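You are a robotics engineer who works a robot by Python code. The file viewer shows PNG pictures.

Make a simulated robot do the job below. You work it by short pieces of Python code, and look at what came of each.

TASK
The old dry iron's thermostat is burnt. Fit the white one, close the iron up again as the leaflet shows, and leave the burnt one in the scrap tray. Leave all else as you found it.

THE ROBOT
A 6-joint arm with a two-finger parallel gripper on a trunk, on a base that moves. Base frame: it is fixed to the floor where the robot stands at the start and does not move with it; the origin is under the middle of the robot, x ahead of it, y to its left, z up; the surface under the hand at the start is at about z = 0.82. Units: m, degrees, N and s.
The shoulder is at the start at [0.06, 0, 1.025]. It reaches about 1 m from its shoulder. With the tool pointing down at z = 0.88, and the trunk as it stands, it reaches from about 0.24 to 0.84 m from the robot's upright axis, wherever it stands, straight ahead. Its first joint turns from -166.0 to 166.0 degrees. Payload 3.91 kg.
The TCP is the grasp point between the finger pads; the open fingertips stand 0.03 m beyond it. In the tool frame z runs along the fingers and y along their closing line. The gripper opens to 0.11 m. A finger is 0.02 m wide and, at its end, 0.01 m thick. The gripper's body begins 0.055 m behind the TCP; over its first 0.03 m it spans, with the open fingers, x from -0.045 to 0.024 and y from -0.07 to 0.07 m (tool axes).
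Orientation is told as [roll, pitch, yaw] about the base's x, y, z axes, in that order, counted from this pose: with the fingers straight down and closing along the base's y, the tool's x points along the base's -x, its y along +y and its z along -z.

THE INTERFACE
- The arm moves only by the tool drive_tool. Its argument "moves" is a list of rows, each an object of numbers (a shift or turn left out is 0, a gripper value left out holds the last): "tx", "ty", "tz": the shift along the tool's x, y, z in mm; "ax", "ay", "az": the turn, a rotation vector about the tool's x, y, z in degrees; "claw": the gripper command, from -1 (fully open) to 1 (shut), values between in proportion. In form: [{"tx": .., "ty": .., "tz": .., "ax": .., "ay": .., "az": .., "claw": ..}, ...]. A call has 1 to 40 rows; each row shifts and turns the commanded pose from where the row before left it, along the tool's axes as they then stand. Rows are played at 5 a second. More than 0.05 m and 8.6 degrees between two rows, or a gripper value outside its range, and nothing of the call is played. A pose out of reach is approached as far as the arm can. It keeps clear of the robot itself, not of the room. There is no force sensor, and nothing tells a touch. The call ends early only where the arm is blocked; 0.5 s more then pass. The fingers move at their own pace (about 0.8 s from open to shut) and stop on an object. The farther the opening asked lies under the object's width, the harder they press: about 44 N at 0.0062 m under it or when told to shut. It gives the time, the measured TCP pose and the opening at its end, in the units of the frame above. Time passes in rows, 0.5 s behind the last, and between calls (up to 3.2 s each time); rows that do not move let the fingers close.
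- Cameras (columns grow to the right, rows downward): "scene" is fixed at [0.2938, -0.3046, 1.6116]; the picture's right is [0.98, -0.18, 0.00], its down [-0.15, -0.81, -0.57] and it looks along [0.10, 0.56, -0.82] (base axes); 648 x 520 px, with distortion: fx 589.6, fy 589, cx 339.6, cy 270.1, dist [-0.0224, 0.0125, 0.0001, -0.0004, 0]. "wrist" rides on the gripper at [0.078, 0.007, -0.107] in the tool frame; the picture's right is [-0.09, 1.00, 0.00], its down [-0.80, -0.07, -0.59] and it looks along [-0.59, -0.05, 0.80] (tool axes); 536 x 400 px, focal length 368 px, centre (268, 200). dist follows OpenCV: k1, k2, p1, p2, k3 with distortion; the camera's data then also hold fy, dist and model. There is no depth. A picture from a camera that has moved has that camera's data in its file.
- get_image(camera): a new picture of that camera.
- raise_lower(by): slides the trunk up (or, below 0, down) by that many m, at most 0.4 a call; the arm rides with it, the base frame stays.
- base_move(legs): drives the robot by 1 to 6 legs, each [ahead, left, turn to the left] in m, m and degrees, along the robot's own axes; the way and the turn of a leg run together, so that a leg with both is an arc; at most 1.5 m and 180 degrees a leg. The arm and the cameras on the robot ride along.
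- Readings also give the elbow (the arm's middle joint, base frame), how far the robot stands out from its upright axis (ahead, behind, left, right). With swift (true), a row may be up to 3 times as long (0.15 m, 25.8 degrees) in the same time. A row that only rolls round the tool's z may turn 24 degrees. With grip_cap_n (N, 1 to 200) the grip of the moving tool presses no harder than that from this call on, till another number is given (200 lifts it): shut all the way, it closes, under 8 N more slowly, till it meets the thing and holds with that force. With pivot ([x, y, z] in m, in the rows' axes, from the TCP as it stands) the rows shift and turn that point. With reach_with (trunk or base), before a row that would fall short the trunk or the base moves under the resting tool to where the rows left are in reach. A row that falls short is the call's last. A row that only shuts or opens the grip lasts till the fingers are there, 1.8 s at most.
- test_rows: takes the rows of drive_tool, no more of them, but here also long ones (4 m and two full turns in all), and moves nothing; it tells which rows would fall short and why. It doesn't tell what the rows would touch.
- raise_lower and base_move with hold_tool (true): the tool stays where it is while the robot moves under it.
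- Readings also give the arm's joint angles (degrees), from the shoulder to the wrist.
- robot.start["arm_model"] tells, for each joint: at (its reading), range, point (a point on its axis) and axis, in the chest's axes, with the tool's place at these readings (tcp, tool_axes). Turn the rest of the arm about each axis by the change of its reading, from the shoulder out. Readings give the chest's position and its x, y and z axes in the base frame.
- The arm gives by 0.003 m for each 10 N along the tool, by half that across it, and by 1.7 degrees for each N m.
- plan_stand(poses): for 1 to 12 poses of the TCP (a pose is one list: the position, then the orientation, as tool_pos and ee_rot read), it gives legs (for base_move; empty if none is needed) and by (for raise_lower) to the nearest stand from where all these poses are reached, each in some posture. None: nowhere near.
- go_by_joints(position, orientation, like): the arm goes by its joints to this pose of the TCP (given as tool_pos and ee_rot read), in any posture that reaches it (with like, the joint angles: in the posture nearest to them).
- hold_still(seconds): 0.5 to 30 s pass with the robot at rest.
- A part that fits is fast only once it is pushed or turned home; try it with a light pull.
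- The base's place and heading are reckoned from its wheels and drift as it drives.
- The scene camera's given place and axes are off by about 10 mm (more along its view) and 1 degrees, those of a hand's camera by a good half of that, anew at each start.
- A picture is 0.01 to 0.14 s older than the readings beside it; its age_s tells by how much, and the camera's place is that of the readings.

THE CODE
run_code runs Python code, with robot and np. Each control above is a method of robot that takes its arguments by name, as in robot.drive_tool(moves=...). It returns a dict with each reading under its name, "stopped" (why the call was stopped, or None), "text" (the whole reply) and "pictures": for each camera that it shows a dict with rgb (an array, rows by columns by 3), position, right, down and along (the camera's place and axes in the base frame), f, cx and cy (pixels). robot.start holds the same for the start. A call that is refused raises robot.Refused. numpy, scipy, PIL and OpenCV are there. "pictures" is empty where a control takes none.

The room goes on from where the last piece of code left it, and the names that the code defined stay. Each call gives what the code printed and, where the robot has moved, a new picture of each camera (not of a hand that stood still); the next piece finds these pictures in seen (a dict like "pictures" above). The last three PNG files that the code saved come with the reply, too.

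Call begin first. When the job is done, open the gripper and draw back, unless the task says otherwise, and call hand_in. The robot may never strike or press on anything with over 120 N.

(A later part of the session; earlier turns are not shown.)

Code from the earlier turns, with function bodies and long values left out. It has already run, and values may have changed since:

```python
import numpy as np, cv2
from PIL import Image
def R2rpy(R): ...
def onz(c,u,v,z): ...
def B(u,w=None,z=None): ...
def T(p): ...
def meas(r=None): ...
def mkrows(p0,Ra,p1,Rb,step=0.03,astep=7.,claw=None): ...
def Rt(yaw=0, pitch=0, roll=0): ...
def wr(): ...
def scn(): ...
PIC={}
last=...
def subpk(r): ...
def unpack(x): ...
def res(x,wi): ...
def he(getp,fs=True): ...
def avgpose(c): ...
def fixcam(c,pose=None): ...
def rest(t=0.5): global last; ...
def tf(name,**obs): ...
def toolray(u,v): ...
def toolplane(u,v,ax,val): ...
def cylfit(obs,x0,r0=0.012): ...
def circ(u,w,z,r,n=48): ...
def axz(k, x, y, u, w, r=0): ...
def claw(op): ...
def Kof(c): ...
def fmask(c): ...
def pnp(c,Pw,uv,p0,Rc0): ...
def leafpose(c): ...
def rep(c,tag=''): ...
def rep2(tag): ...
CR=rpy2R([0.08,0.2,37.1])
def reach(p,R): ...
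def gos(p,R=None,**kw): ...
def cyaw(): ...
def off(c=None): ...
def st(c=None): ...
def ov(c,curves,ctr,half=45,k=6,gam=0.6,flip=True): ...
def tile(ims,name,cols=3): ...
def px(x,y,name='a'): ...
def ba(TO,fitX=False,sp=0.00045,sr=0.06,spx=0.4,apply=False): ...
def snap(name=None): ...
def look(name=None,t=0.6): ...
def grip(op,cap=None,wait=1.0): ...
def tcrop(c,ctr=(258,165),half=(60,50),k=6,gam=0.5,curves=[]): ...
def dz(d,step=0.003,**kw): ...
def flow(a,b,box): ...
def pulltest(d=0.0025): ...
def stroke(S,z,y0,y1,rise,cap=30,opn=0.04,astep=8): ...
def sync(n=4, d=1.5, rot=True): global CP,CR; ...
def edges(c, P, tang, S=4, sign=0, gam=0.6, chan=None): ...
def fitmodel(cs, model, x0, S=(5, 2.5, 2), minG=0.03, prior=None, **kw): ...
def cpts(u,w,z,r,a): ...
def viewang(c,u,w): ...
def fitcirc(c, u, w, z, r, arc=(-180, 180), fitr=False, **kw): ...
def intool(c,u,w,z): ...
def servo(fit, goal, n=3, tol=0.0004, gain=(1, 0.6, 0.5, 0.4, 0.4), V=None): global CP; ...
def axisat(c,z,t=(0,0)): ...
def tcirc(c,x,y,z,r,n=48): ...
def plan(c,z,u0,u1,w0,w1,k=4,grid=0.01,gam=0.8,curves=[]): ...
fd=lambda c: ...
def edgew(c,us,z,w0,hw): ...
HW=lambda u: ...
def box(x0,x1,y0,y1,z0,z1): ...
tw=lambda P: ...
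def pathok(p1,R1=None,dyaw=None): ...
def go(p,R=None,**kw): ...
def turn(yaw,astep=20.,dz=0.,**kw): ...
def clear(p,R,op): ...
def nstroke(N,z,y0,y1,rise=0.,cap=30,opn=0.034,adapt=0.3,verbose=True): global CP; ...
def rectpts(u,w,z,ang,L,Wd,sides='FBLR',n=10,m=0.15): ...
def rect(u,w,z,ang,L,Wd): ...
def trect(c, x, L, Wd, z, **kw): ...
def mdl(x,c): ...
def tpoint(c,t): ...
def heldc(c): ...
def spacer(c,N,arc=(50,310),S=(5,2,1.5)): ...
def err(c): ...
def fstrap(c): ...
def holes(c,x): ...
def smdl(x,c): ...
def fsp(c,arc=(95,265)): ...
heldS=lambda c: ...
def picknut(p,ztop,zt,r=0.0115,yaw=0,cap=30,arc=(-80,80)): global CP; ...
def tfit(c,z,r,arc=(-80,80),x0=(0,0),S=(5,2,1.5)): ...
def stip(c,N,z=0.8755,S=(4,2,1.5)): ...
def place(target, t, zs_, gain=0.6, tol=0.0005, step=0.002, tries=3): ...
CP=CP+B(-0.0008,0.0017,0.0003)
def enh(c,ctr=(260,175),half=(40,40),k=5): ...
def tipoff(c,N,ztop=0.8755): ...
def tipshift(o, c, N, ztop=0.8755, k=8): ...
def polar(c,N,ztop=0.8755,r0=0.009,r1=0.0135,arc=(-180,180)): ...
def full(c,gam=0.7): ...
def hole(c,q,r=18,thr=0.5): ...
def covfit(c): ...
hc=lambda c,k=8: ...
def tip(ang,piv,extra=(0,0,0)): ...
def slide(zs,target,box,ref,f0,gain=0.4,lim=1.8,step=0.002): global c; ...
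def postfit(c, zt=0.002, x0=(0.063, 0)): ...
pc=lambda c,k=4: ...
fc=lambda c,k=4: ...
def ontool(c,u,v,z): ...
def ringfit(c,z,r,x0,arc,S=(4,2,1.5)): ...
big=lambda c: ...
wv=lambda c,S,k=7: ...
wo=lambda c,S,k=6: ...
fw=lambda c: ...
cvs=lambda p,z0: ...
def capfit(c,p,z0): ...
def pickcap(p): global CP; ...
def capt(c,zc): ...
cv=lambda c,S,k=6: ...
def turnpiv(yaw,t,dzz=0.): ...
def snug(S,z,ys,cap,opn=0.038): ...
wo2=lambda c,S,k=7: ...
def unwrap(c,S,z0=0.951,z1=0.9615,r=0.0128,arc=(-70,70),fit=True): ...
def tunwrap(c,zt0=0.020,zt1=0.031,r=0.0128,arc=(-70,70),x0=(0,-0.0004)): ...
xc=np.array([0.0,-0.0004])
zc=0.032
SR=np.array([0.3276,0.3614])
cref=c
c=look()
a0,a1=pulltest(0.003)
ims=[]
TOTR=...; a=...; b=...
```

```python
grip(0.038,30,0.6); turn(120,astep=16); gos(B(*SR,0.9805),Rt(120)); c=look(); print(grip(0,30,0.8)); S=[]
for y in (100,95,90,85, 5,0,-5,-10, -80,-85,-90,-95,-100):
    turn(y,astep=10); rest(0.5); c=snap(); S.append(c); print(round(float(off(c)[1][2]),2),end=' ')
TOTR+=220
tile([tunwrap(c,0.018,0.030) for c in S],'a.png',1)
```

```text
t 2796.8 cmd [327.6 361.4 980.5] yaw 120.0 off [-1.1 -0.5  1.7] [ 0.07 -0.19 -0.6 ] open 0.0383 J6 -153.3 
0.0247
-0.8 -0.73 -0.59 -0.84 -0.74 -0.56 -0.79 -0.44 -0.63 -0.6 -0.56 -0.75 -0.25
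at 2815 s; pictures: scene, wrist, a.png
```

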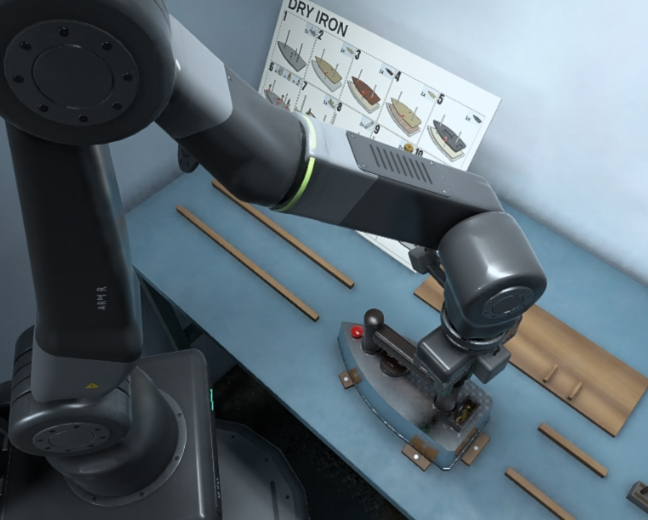

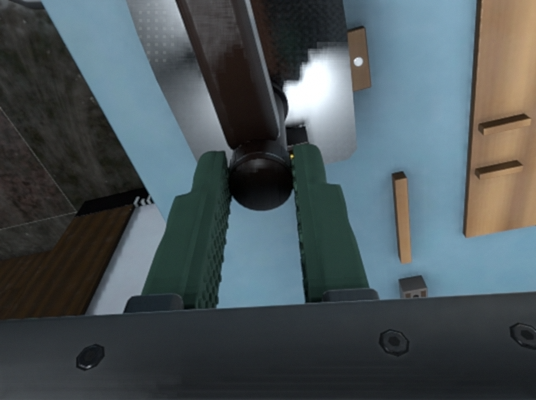

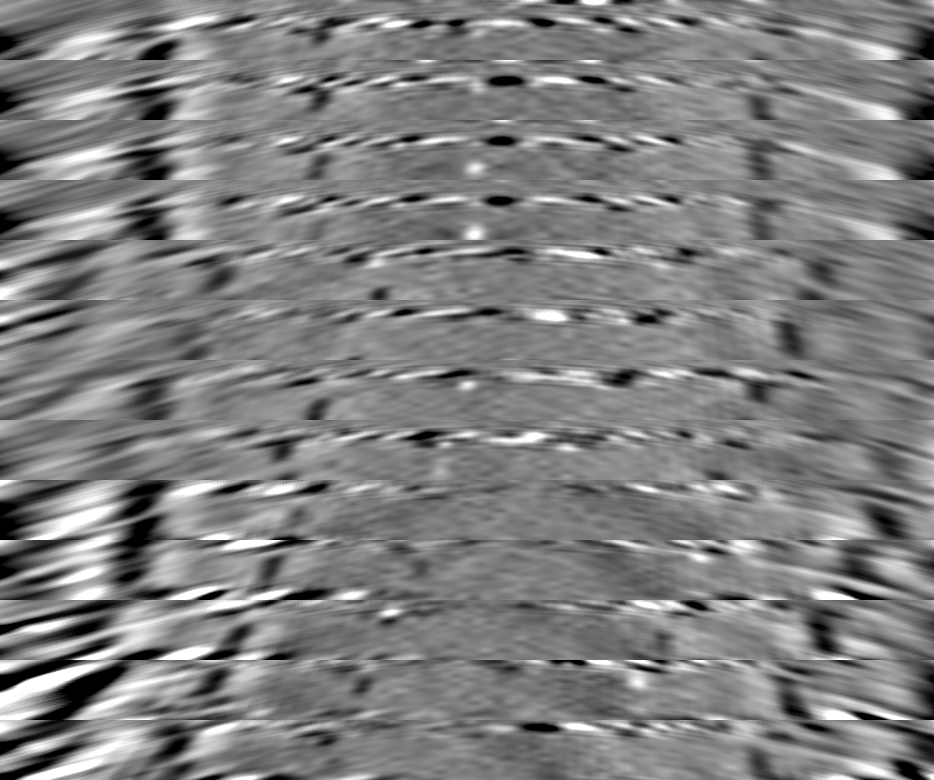

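```python
grip(0.038,40,0.6); turn(120,astep=16); gos(B(*SR,0.980),Rt(120)); c=look(); print(grip(0,40,0.8)); S=[]
for y in (110,105,100,95,90,85, 15,10,5,0,-5,-10):
    turn(y,astep=10); rest(0.5); c=snap(); S.append(c); print(round(float(off(c)[1][2]),2),end=' ')
TOTR+=130
tile([tunwrap(c,0.018,0.030) for c in S],'a.png',1)
grip(0.0545,30,0.8); turn(0); dz(0.006,step=0.003); gos(B(*T(PIC['cr0']['p'])),step=0.004); c1=look(); turn(90); c2=look()
tile([wo2(PIC['cr0'],SR,5),wo2(PIC['cr90'],SR,5),wo2(c1,SR,5),wo2(c2,SR,5)],'b.png',2)
```

```text
t 2820.7 cmd [327.6 361.4 980. ] yaw 120.0 off [0.8 0.2 1.3] [ 0.21 -0.25 -0.96] open 0.0383 J6 -152.9 
0.0245
-0.29 -0.73 -0.44 -0.37 -0.53 -0.21 -0.38 -0.35 -0.44 -0.54 -0.72 -0.76 t 2841.0 cmd [329.6 361.7 997. ] yaw 0.0 off [ 0.1 -0.5  1.6] [ 0.1  -0.05 -0.82] open 0.0544 J6 -33.5 
t 2843.0 cmd [329.6 361.7 997. ] yaw 90.0 off [0.4 0.5 1.5] [ 0.01  0.03 -0.89] open 0.0544 J6 -123.5
at 2843 s; pictures: scene, wrist, a.png, b.png
```

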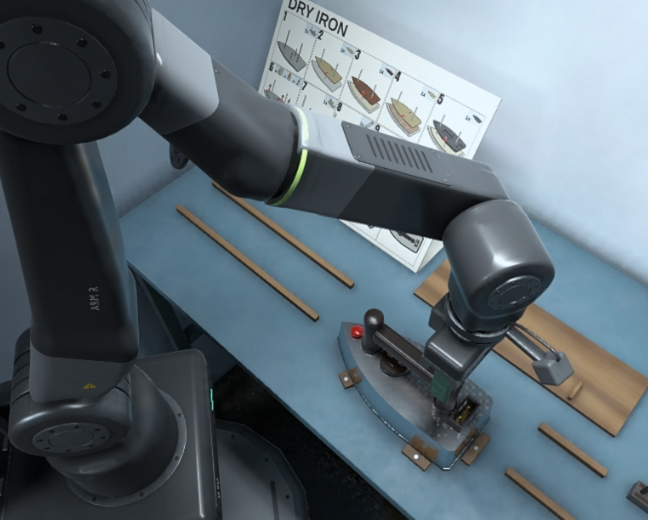

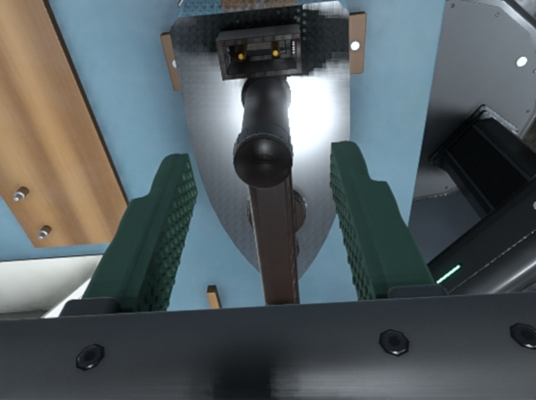

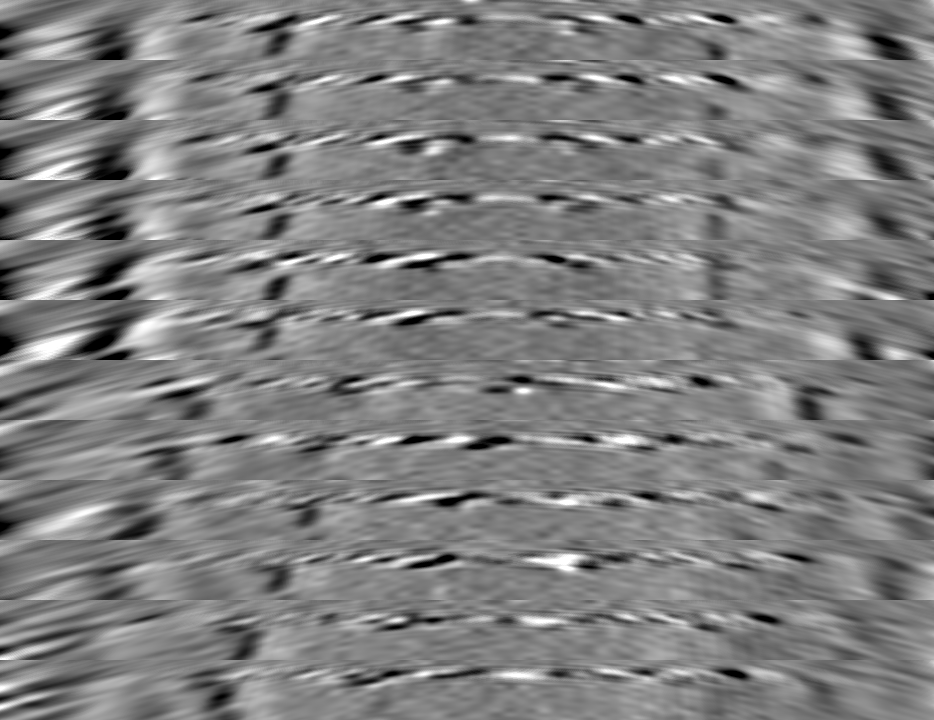

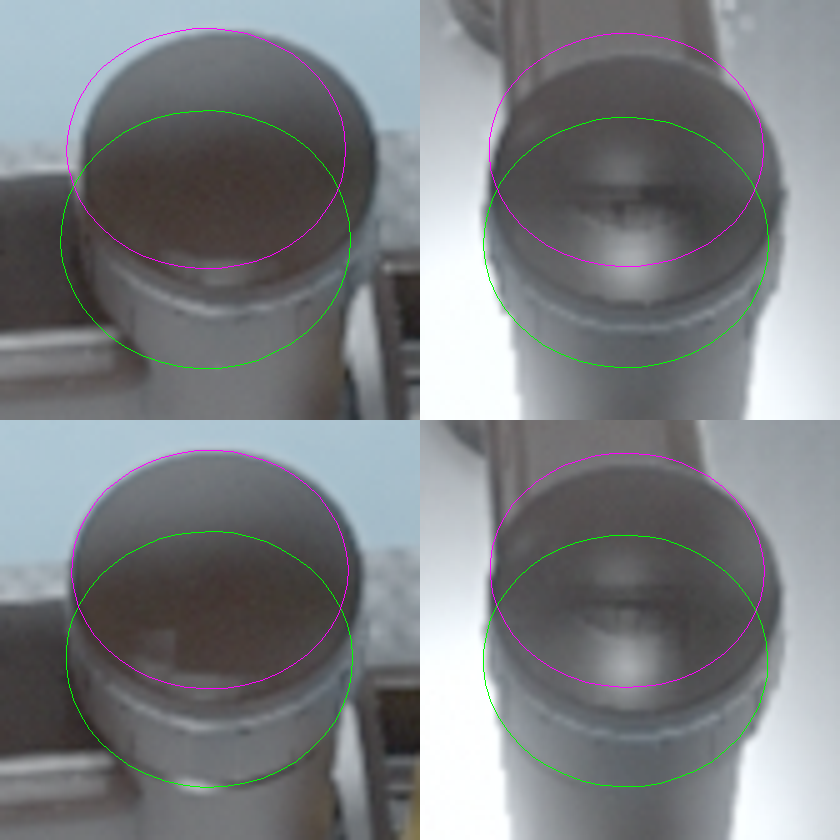

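```python
gos(B(*SR,1.02),step=0.008); turn(-51); gos(B(0.45,0.42,1.02),step=0.025); sync(3); gos(B(0.60,0.49,1.0),Rt(-51),step=0.025); c=look('tray1')
tile([full(c).resize((1072,800),Image.BICUBIC)],'a.png',1)
```

```text
  sync [-0.9 -2.1  0.9] sd [0.2 0.4 0.6] [-0.1   0.08 -0.75]
t 2853.2 cmd [ 600.  490. 1000.] yaw -51.0 off [-1.1  2.6 -0.3] [ 0.09 -0.14 -0.67] open 0.0544 J6 5.2
at 2853 s; pictures: scene, wrist, a.png
```

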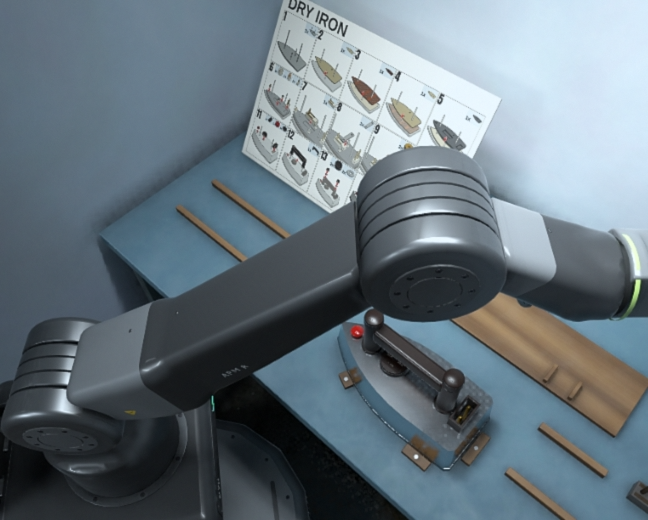

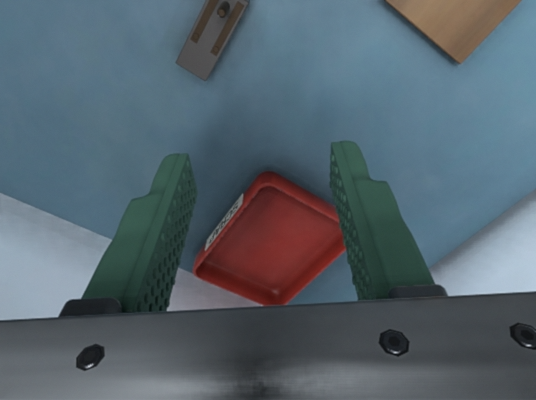

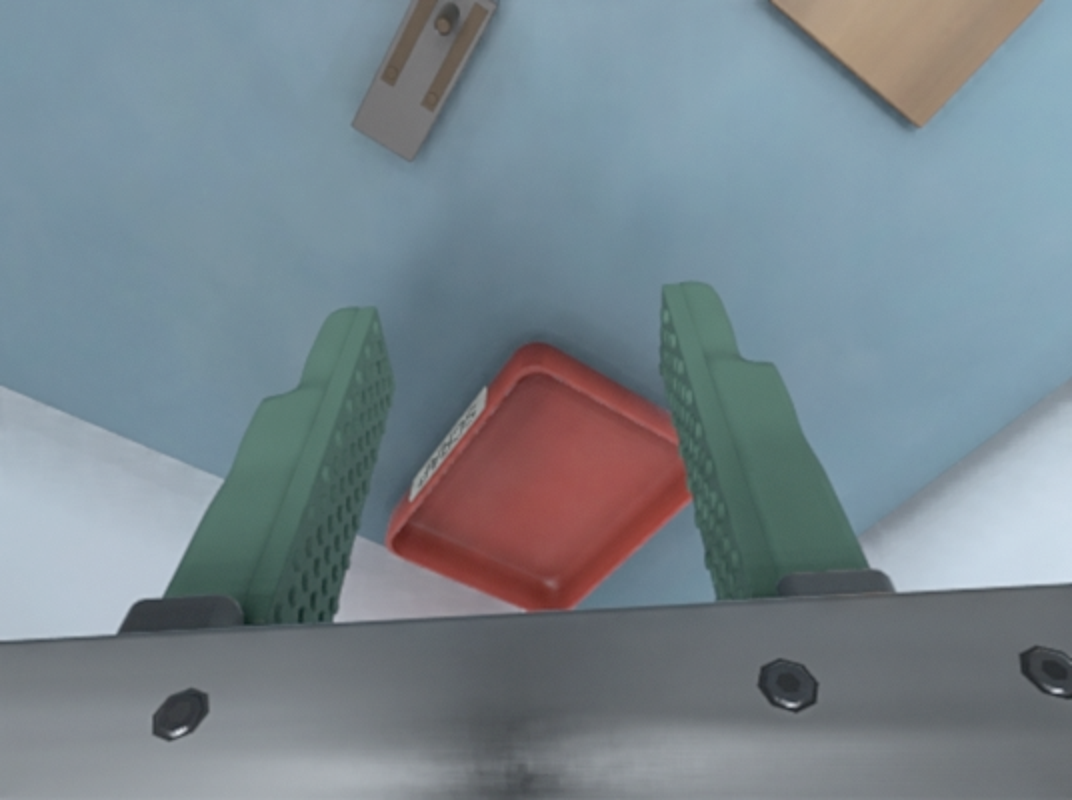

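```python
P=lambda x,y,z:np.round(T(onz(c,x/2-.25,y/2-.25,z))*1000,1)
print('near bottom',P(538,343,0.822)); 
for z in (0.84,0.845,0.85): print('near rim',P(538,371,z),'left rim',P(389,543,z))
print('far floor',P(550,585,0.825),'left floor',P(412,525,0.825),'wall',P(0,386,0.822),P(222,478,0.822),P(530,606,0.822),'back',P(865,538,0.822),P(1070,383,0.822))
print('thermo',P(353,124,0.8415),P(411,160,0.8415),P(443,27,0.862))
for tgt,R in [((0.735,0.598,0.862),Rt(-51,-20)),((0.735,0.598,0.862),Rt(-51,-30)),((0.735,0.598,0.93),Rt(-51,-25)),((0.735,0.598,0.862),Rt(-75,-25)),((0.735,0.598,0.862),Rt(-90,-30)),((0.601,0.451,0.862),Rt(-90,-25))]:
    print(tgt,np.round(T(R[:,2]),2),robot.test_rows(moves=mkrows(CP,CR,B(*tgt),R))['text'][:330])
```

```text
near bottom [677.  548.2 822. ]
near rim [679.3 549.7 840. ] left rim [810.7 545.1 840. ]
near rim [676.4 547.8 845. ] left rim [805.2 543.3 845. ]
near rim [673.6 545.9 850. ] left rim [799.8 541.5 850. ]
far floor [807.6 643.1 825. ] left floor [807.5 554.5 825. ] wall [833.9 353.8 822. ] [833.5 458.9 822. ] [833.1 646.1 822. ] back [683.2 766.4 822. ] [559.9 764.8 822. ]
thermo [628.2 440.2 841.5] [628.3 462.4 841.5] [580.8 451.2 862. ]
(0.735, 0.598, 0.862) [ 0.27  0.22 -0.94] would fall short: row 7, 8 (row 7: joint 3 at its end (1 is at the shoulder); short by 0.03 m and 2.0 degrees; no clear posture reaches the last pose from here; it does with the base 0.1 m ahead and 0.0 to the left; it does with the tool turned by [-8.0, -29.0, 0.0] degrees about the base axes; with reach_with the robot looks fo
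(0.735, 0.598, 0.862) [ 0.39  0.31 -0.87] every row is in reach
(0.735, 0.598, 0.93) [ 0.33  0.27 -0.91] would fall short: row 6, 7 (row 6: joint 3 at its end (1 is at the shoulder); short by 0.006 m and 0.0 degrees; no clear posture reaches the last pose from here; it does with the base 0.1 m ahead and 0.0 to the left; it does with the tool turned by [-8.0, -29.0, 0.0] degrees about the base axes; with reach_with the robot looks f
(0.735, 0.598, 0.862) [ 0.41  0.11 -0.91] would fall short: row 7, 8 (row 7: joint 3 at its end (1 is at the shoulder); short by 0.011 m and 1.0 degrees; no clear posture reaches the last pose from here; it does with the base 0.1 m ahead and 0.0 to the left; it does with the tool turned by [2.0, -29.0, 9.0] degrees about the base axes; with reach_with the robot looks fo
(0.735, 0.598, 0.862) [ 0.5   0.   -0.87] would fall short: row 7, 8 (row 7: joint 3 at its end (1 is at the shoulder); short by 0.007 m and 1.0 degrees; no clear posture reaches the last pose from here; it does with the base 0.1 m ahead and 0.0 to the left; it does with the tool turned by [-6.0, -27.0, 11.0] degrees about the base axes; with reach_with the robot looks 
(0.601, 0.451, 0.862) [ 0.42  0.   -0.91] every row is in reach
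at 2853 s; pictures: scene, wrist
```

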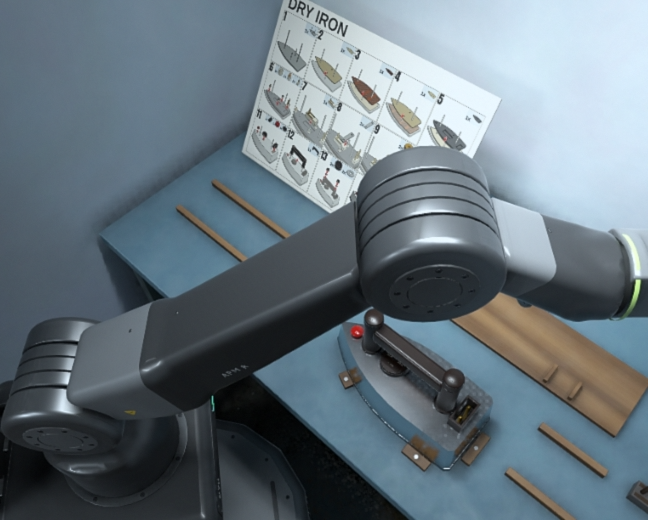

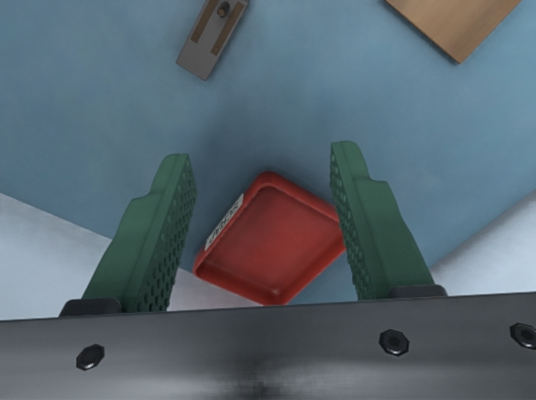

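```python
Rp=Rt(-90,-30); Rq=Rt(-51,-30); TQ=np.array([0.7287,0.5875])
for z in (0.86,0.92): print(robot.test_rows(moves=mkrows(CP,CR,B(*TQ,z),Rq))['text'][:120])
grip(0.045,20,0.6); gos(B(0.585,0.451,0.98),Rt(-90),step=0.02); gos(B(0.588,0.451,0.96),Rp,step=0.015,astep=5); sync(3); gos(B(0.588,0.451,0.90),Rp,step=0.008); c=look()
blk=lambda u,w,ang,z:B(np.c_[np.array([[-28,-11.5],[28,-11.5],[28,11.5],[-28,11.5],[-28,-11.5]])*0.001@np.array([[np.cos(ang),np.sin(ang)],[-np.sin(ang),np.cos(ang)]])+[u,w],np.full(5,z)])
tile([ov(c,[blk(0.600,0.451,0,0.8415),blk(0.600,0.451,0,0.822),circ(0.5808,0.451,0.862,0.003)],(265,130),(110,110),4,0.7)],'a.png',1); print(last['text'])
```

```text
every row is in reach
every row is in reach
  sync [0.6 0.4 1.9] sd [0.2 0.1 0.3] [ 0.25  0.14 -0.42]
t 2864.2 cmd [588. 451. 900.] yaw -90.0 off [ 0.7 -1.4  0. ] [-0.12 -0.13 -0.44] open 0.0444 J6 75.9 
time: 2864.2
tool_pos: [0.7122, -0.2003, 0.9002]
ee_rot: [-0.1, -30.2, -53.4]
opening: 0.0444
joint angles: [6.4, 55.2, 0.0, 73.6, -38.8, 36.1, 75.9]
elbow: [0.3858, -0.0352, 1.3113]
trunk travel left (down, up): [-0.44, 0.1]
robot x, y, heading: [-0.0002, -0.0034, -0.0]
stands out: [0.754, 0.28, 0.28, 0.28]
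chest position: [0.0024, -0.0007, 1.0238]
chest axes: [[1.0, 0.0, -0.0017], [0.0, 1.0, 0.0003], [0.0017, -0.0003, 1.0]]
at 2864 s; pictures: scene, wrist, a.png
```

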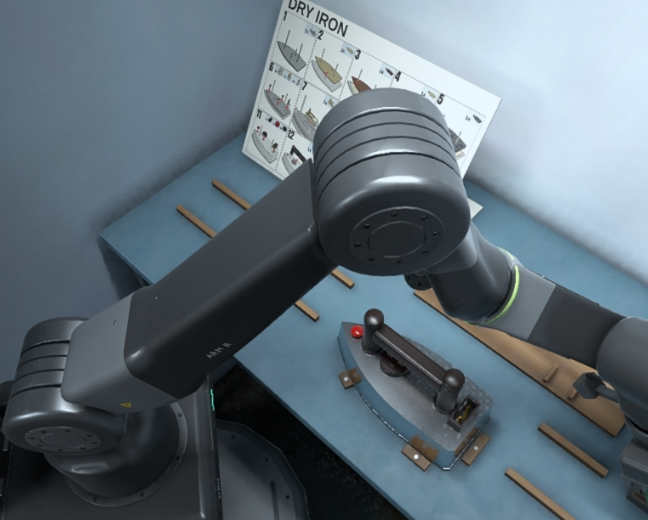

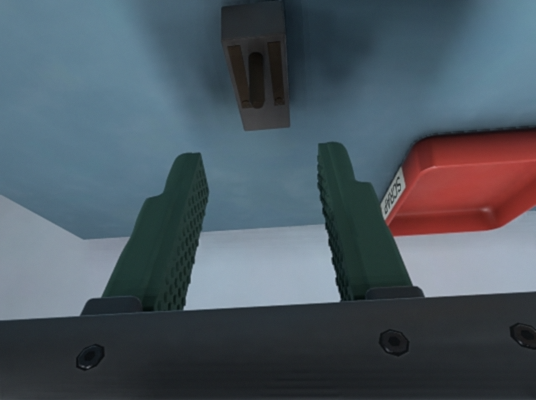

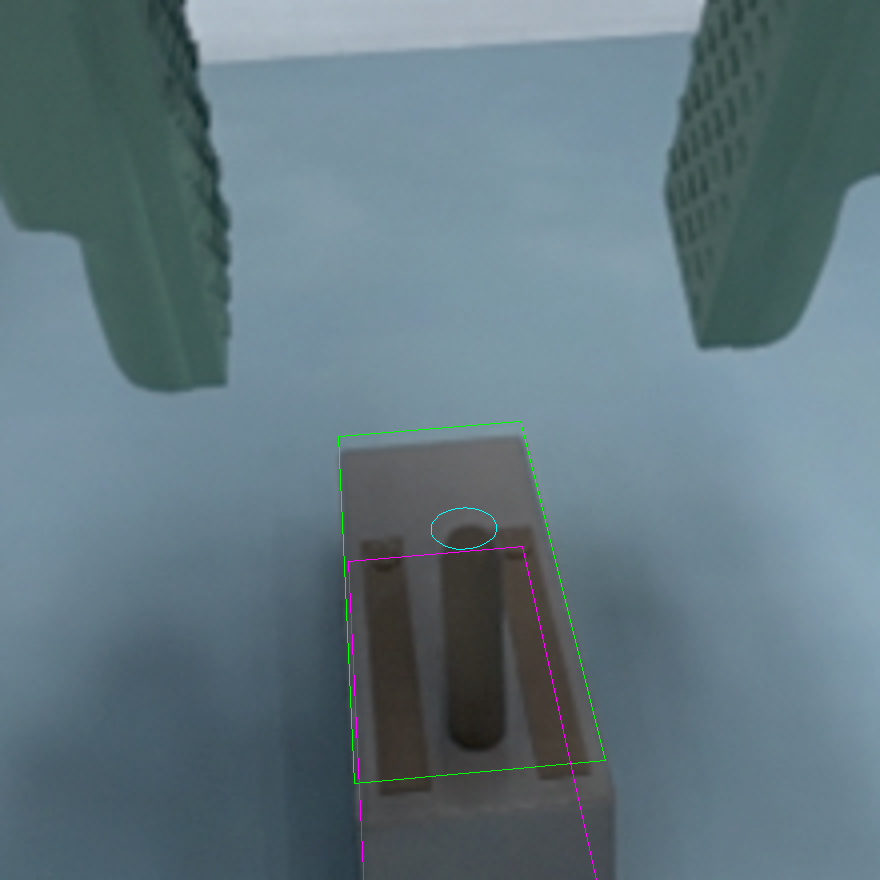

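```python
gos(B(0.586,0.4517,0.87),step=0.005); c=look(); gos(B(0.586,0.4517,0.857),step=0.003); c=look(); 
if off(c)[0][2]<2.5:
    print(grip(0,25,1.3)); a=look(); dz(0.008,step=0.002); dz(0.02,step=0.005); b=look('bt_held2'); print(flow(a,b,(238,110,285,190)))
    tile([tcrop(k,(262,160),(70,90),3,0.6) for k in (c,a,b)],'a.png',3)
```

```text
t 2866.6 cmd [586.  451.7 870. ] yaw -90.0 off [ 0.9  0.3 -1. ] [-0.07 -0.1  -0.44] open 0.0444 J6 80.0 
t 2868.5 cmd [586.  451.7 857. ] yaw -90.0 off [ 0.2  0.1 -1.8] [-0.08 -0.17 -0.4 ] open 0.0444 J6 81.9 
0.023
t 2872.0 cmd [586.  451.7 857. ] yaw -90.0 off [ 1.3 -1.  -2.3] [-0.09  0.04 -0.41] open 0.023 J6 81.7 
t 2875.1 cmd [586.  451.7 885. ] yaw -90.0 off [ 2.1 -1.3 -1.1] [-0.05  0.04 -0.42] open 0.023 J6 77.8 
[-0.   -0.12  0.79]
at 2875 s; pictures: scene, wrist, a.png
```

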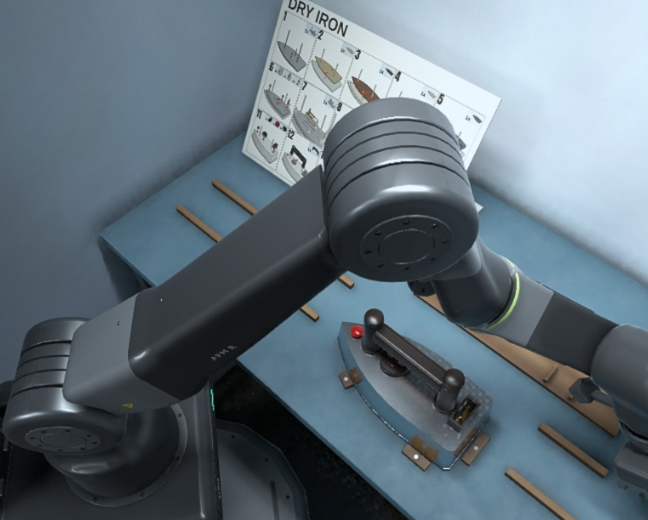

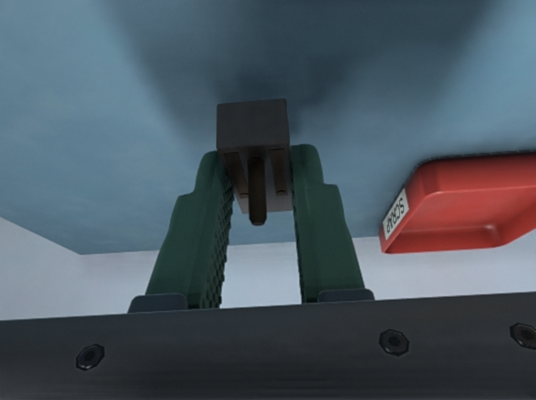

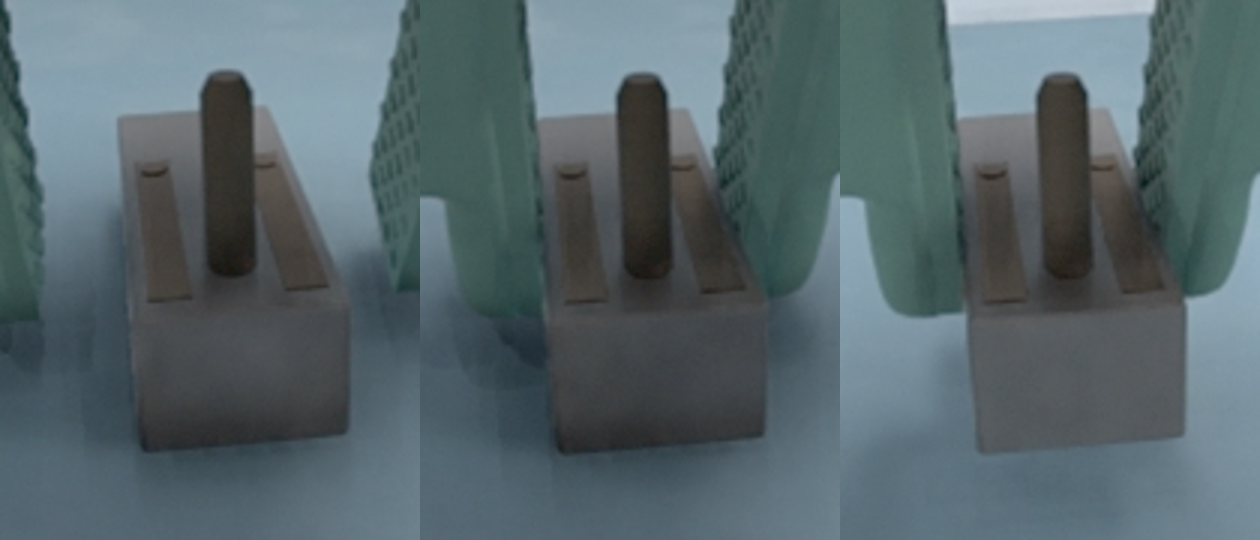

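```python
hb=a['p'][2]-0.822
gos(np.r_[CP[:2],0.918],step=0.008); gos(B(0.66,0.52,0.918),Rq,step=0.012,astep=4); gos(B(*TQ,0.915),Rq,step=0.012); c=look()
rim=lambda z,m=0:B(np.array([[0.676+m,0.546+m,z],[0.811-m,0.546+m,z],[0.811-m,0.648-m,z],[0.676+m,0.648-m,z],[0.676+m,0.546+m,z]]))
ctr=T(c['p'])[:2]+0.012*np.array([np.cos(np.radians(39)),np.sin(np.radians(39))])
tile([ov(c,[rim(0.841),rim(0.825,0.004),blk(*ctr,np.radians(39),0.825)],(268,130),(260,130),2,0.7)],'a.png',1); print(flow(b,c,(238,110,285,190)),last['joint angles'])
```

```text
t 2881.9 cmd [728.7 587.5 915. ] yaw -51.0 off [ 2.8 -2.  -2.1] [ 0.15 -0.17 -0.08] open 0.0229 J6 4.2 
[ 0.05 -0.33  0.95] [10.6, 79.0, 0.0, 13.7, -2.1, 56.9, 4.2]
at 2882 s; pictures: scene, wrist, a.png
```

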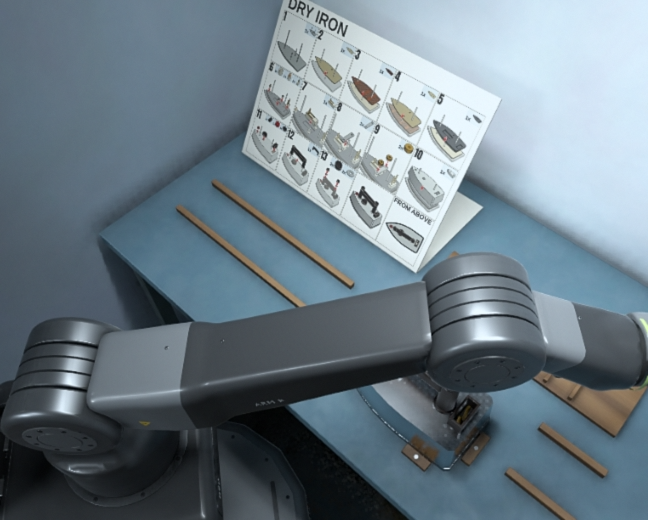

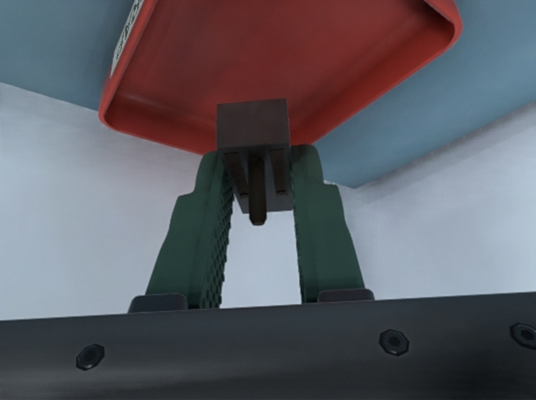

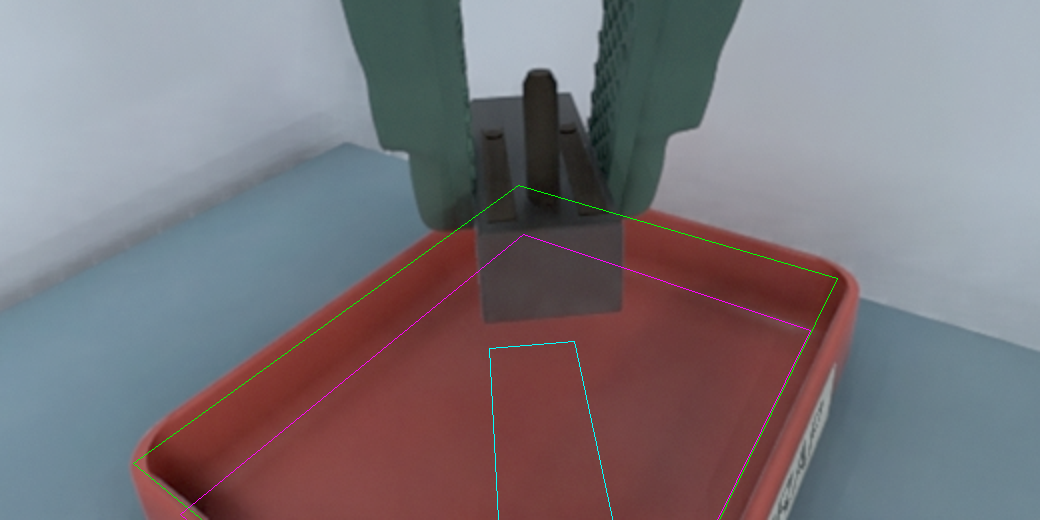

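```python
print(np.round(T(np.array(last['elbow'])),3))
gos(B(*TQ,0.885),step=0.005); c=look(); print(np.round(T(np.array(last['elbow'])),3))
gos(B(*TQ,0.868),step=0.004); c=look(); print(np.round(T(np.array(last['elbow'])),3)); ref=c; z00=off(c)[0][2]
for z in (0.864,0.862,0.860,0.858,0.856):
    gos(B(*TQ,z),step=0.002); c=look(); fl=flow(ref,c,(225,105,283,185)); print('   bottom',round((c['p'][2]-hb)*1000,1),fl)
    if off(c)[0][2]-z00>2 or (fl is not None and abs(fl[1])>0.6): break
tile([tcrop(k,(262,160),(90,90),3,0.6) for k in (ref,c)],'a.png',2)
```

```text
[0.339 0.327 1.157]
t 2884.1 cmd [728.7 587.5 885. ] yaw -51.0 off [ 2.4 -0.7 -1. ] [ 0.15 -0.2  -0.05] open 0.0229 J6 4.3 
[0.343 0.329 1.144]
t 2886.0 cmd [728.7 587.5 868. ] yaw -51.0 off [ 1.6 -2.5 -0.6] [ 0.15 -0.19 -0.05] open 0.0229 J6 4.4 
[0.344 0.329 1.139]
t 2887.4 cmd [728.7 587.5 864. ] yaw -51.0 off [ 2.9 -1.3  0.4] [ 0.15 -0.23 -0.09] open 0.0229 J6 4.4 
   bottom 831.6 [0.02 0.11 0.97]
t 2888.4 cmd [728.7 587.5 862. ] yaw -51.0 off [ 2.4 -0.4 -1.6] [ 0.11 -0.22 -0.02] open 0.0229 J6 4.4 
   bottom 827.7 [0.01 0.36 0.92]
t 2889.7 cmd [728.7 587.5 860. ] yaw -51.0 off [ 4.  -0.6 -0.5] [ 0.17 -0.16 -0.08] open 0.0229 J6 4.4 
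   bottom 826.8 [0.08 0.53 0.87]
t 2890.7 cmd [728.7 587.5 858. ] yaw -51.0 off [ 3.3 -0.1  1. ] [ 0.11 -0.21 -0.07] open 0.0229 J6 4.4 
   bottom 826.2 [0.08 0.81 0.85]
at 2891 s; pictures: scene, wrist, a.png
```

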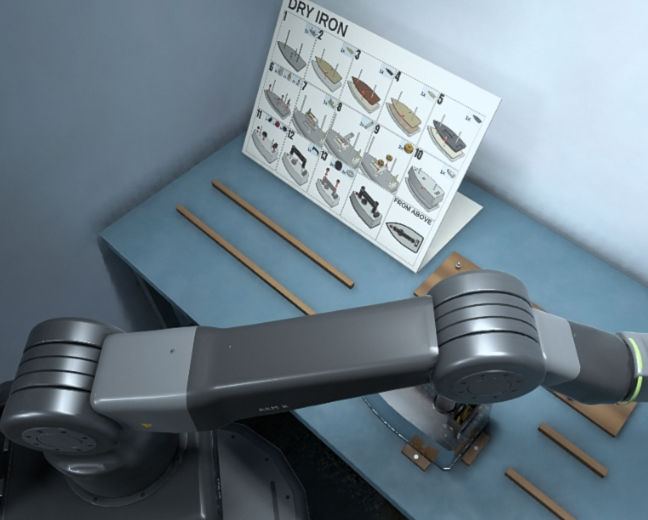

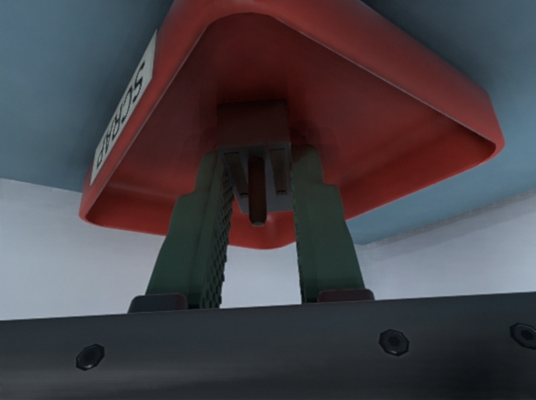

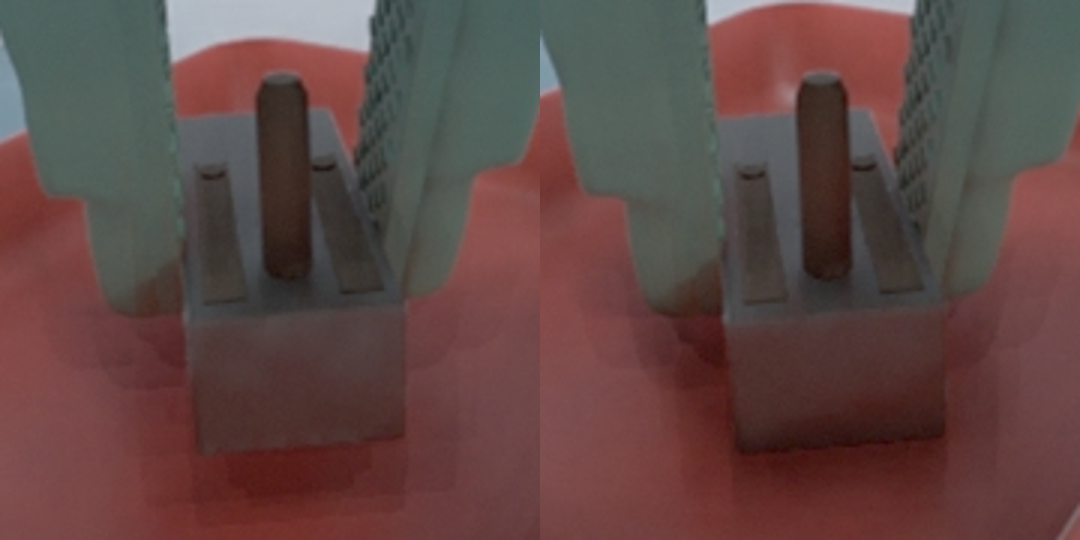

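```python
gos(B(*TQ,0.856),step=0.001); c=look(); i1=tcrop(c,(262,160),(90,90),3,0.6)
if off(c)[0][2]<1.0: gos(B(*TQ,0.8548),step=0.001); c=look()
grip(0.04,25,1.0); c=look(); i2=tcrop(c,(262,160),(90,90),3,0.6)
gos(B(*TQ,0.88),step=0.004); gos(B(*TQ,0.915),step=0.006); gos(B(0.66,0.53,0.96),step=0.012); c=look()
tile([i1,i2],'a.png',2)
```

```text
t 2891.9 cmd [728.7 587.5 856. ] yaw -51.0 off [ 2.6 -0.5  2.8] [ 0.31 -0.33 -0.06] open 0.0229 J6 4.4 
t 2894.3 cmd [728.7 587.5 856. ] yaw -51.0 off [ 3.4 -1.1 -0.6] [-0.07  0.08 -0.03] open 0.04 J6 4.3 
t 2900.3 cmd [660. 530. 960.] yaw -51.0 off [ 0.3 -1.3  0.2] [-0.09  0.09 -0.04] open 0.04 J6 5.4
at 2900 s; pictures: scene, wrist, a.png
```

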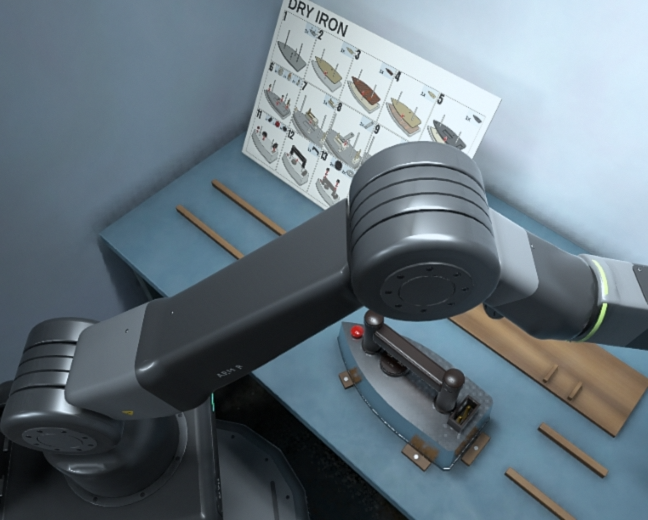

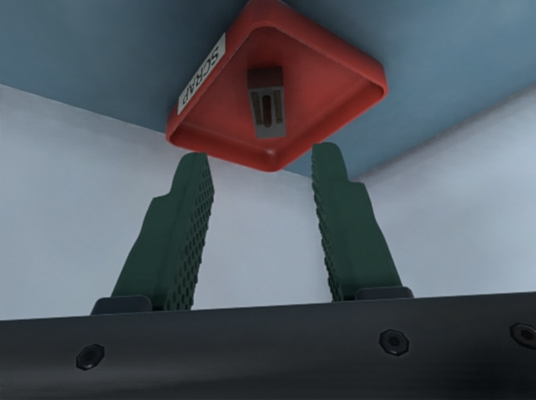

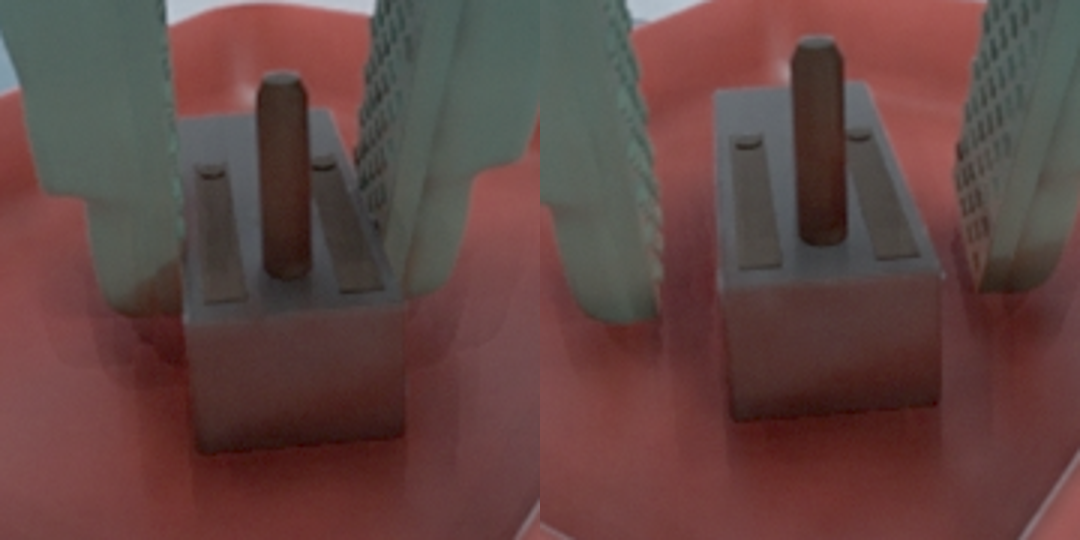

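```python
gos(B(0.58,0.48,1.03),Rt(-51),step=0.02,astep=5); grip(0.11,200,0.8); c1=look('tray_end')
gos(B(0.42,0.36,1.07),Rt(0),step=0.025); gos(B(0.275,0.33,1.07),Rt(0),step=0.025); c2=look('iron_end')
p0,R0=meas(robot.start); print(np.round(T(p0),3),R2rpy(R0))
tile([full(c1),full(c2)],'a.png',2)
```

```text
t 2904.4 cmd [ 580.  480. 1030.] yaw -51.0 off [2.9 1.2 1.1] [-0.18 -0.18 -0.03] open 0.1097 J6 4.8 
t 2909.7 cmd [ 275.  330. 1070.] yaw -0.0 off [ 1.   1.1 -3.4] [-0.1  -0.11 -0.16] open 0.1097 J6 -29.8 
[-0.04   0.491  1.06 ] [0. 0. 0.]
at 2910 s; pictures: scene, wrist, a.png
```

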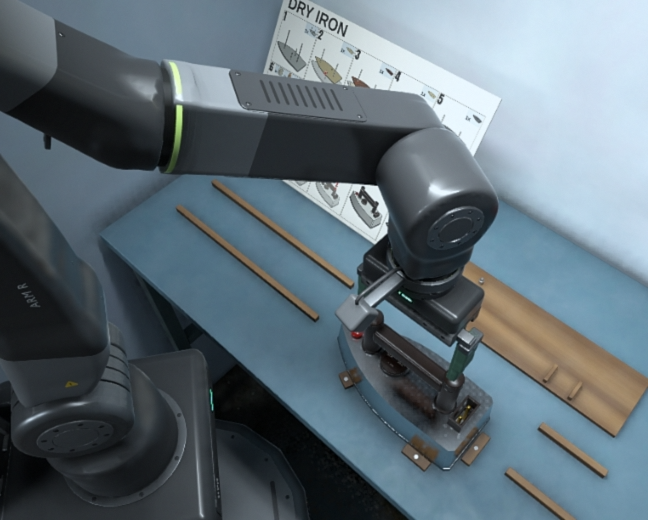

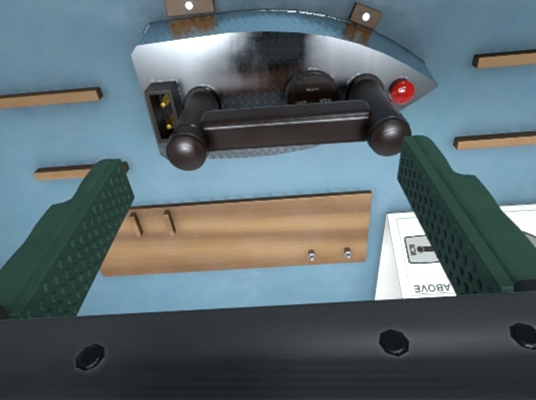

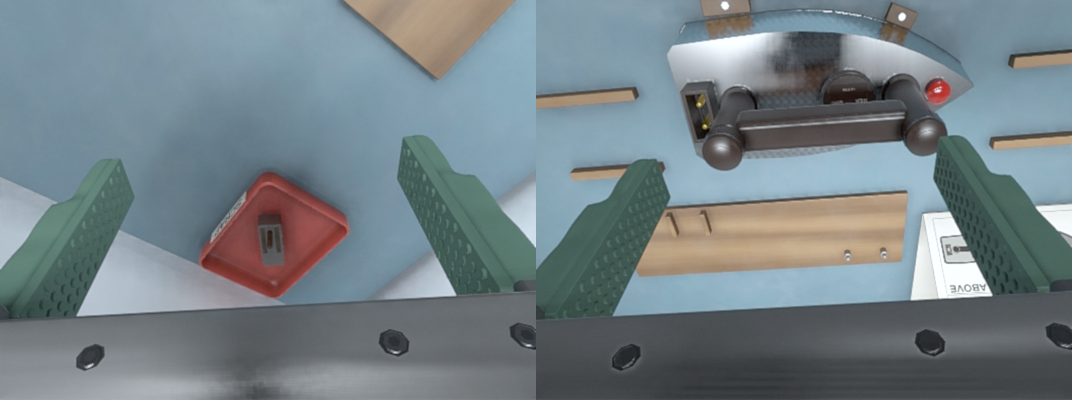

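```python
gos(B(0.15,0.37,1.10),Rt(-20),step=0.025); gos(B(-0.04,0.42,1.10),Rt(-37),step=0.025); rest(1.0); s=scn(); s0=robot.start['pictures']['scene']; print(last['text'])
cr=lambda s:Image.fromarray(s['rgb']).crop((320,240,520,490)).resize((600,750),Image.BICUBIC)
tile([cr(s0),cr(s)],'a.png',2); tile([Image.fromarray(s0['rgb']),Image.fromarray(s['rgb'])],'b.png',2)
```

```text
time: 2914.9
tool_pos: [0.314, 0.2856, 1.0968]
ee_rot: [-0.4, -0.2, -0.3]
opening: 0.1097
joint angles: [-58.4, 12.8, 0.0, 94.3, -0.5, 73.2, 58.8]
elbow: [0.083, 0.0388, 1.4518]
trunk travel left (down, up): [-0.44, 0.1]
robot x, y, heading: [-0.0002, -0.0034, -0.0]
stands out: [0.362, 0.28, 0.373, 0.28]
chest position: [-0.0007, 0.0018, 1.0247]
chest axes: [[1.0, 0.0, -0.0001], [0.0, 1.0, -0.0008], [0.0001, 0.0008, 1.0]]
at 2915 s; pictures: scene, wrist, a.png, b.png
```

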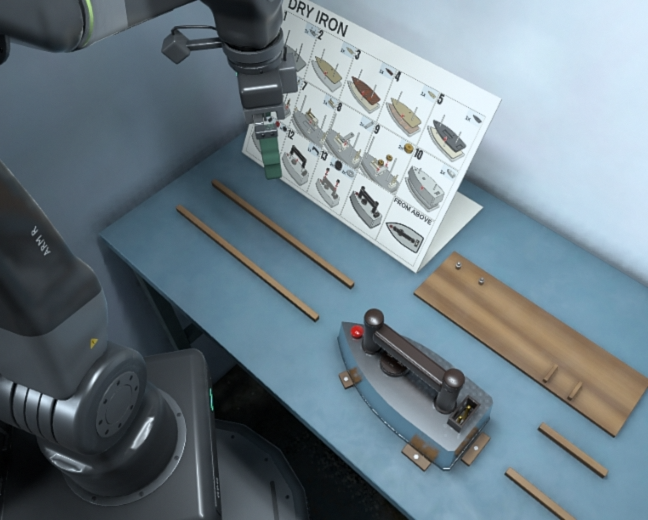

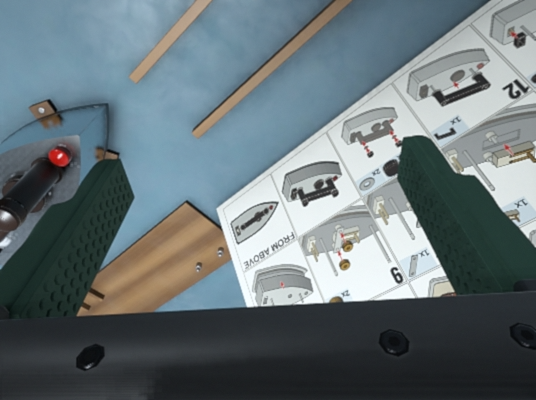

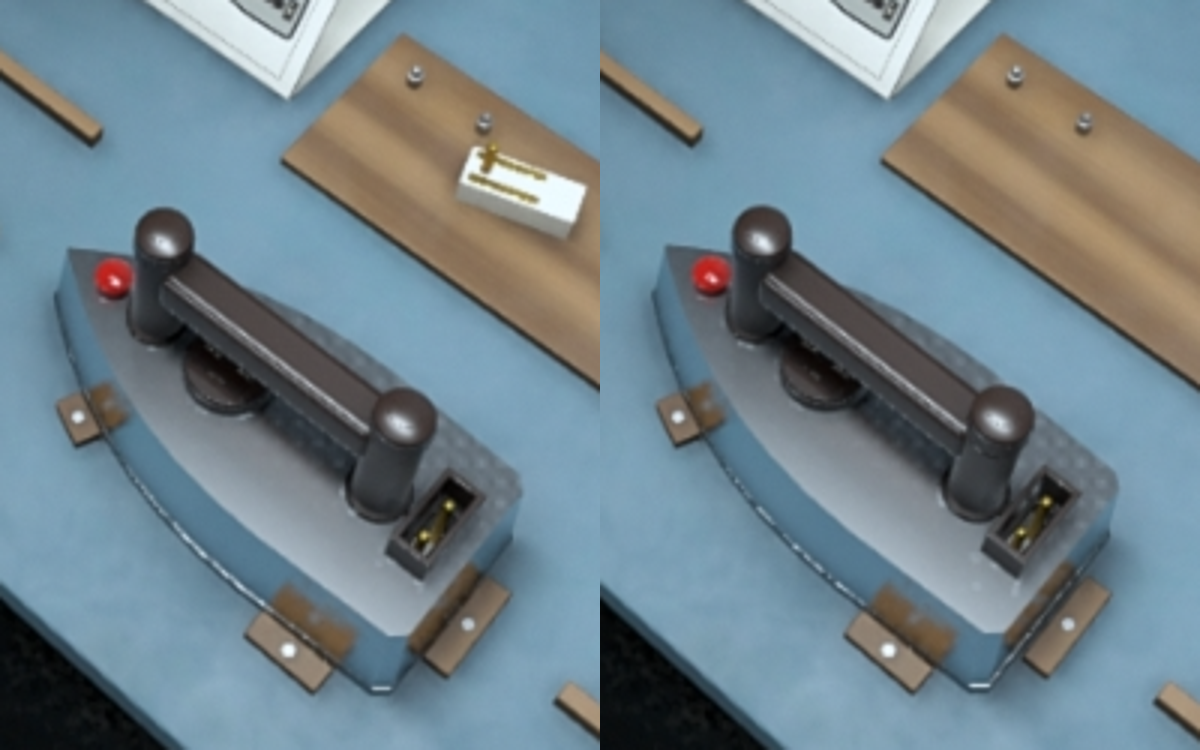

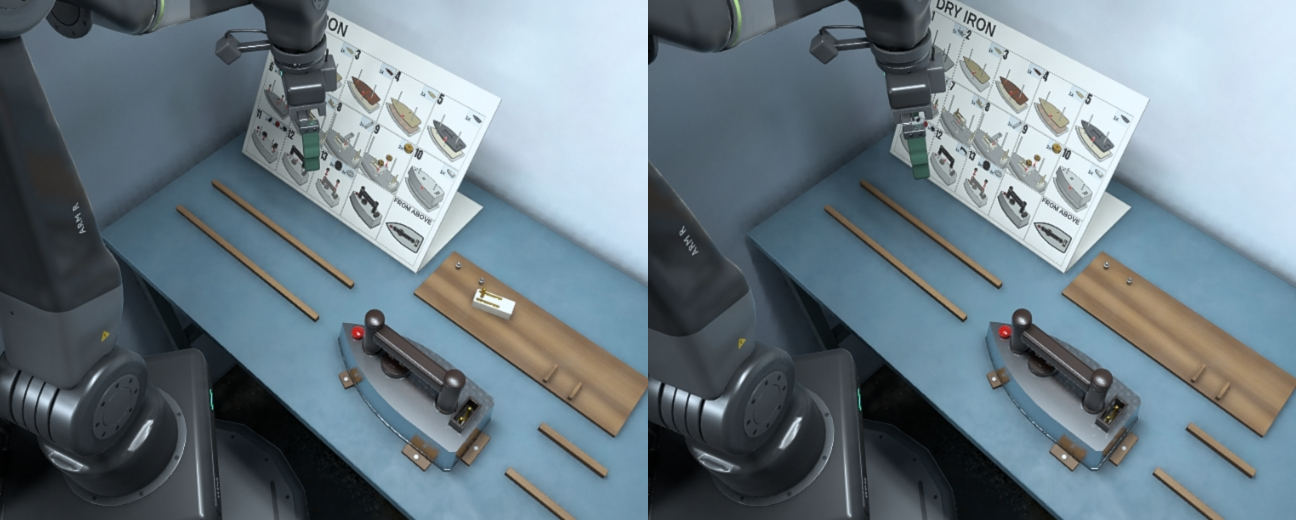

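Request:
hand_in()

```text
Handed in.
```

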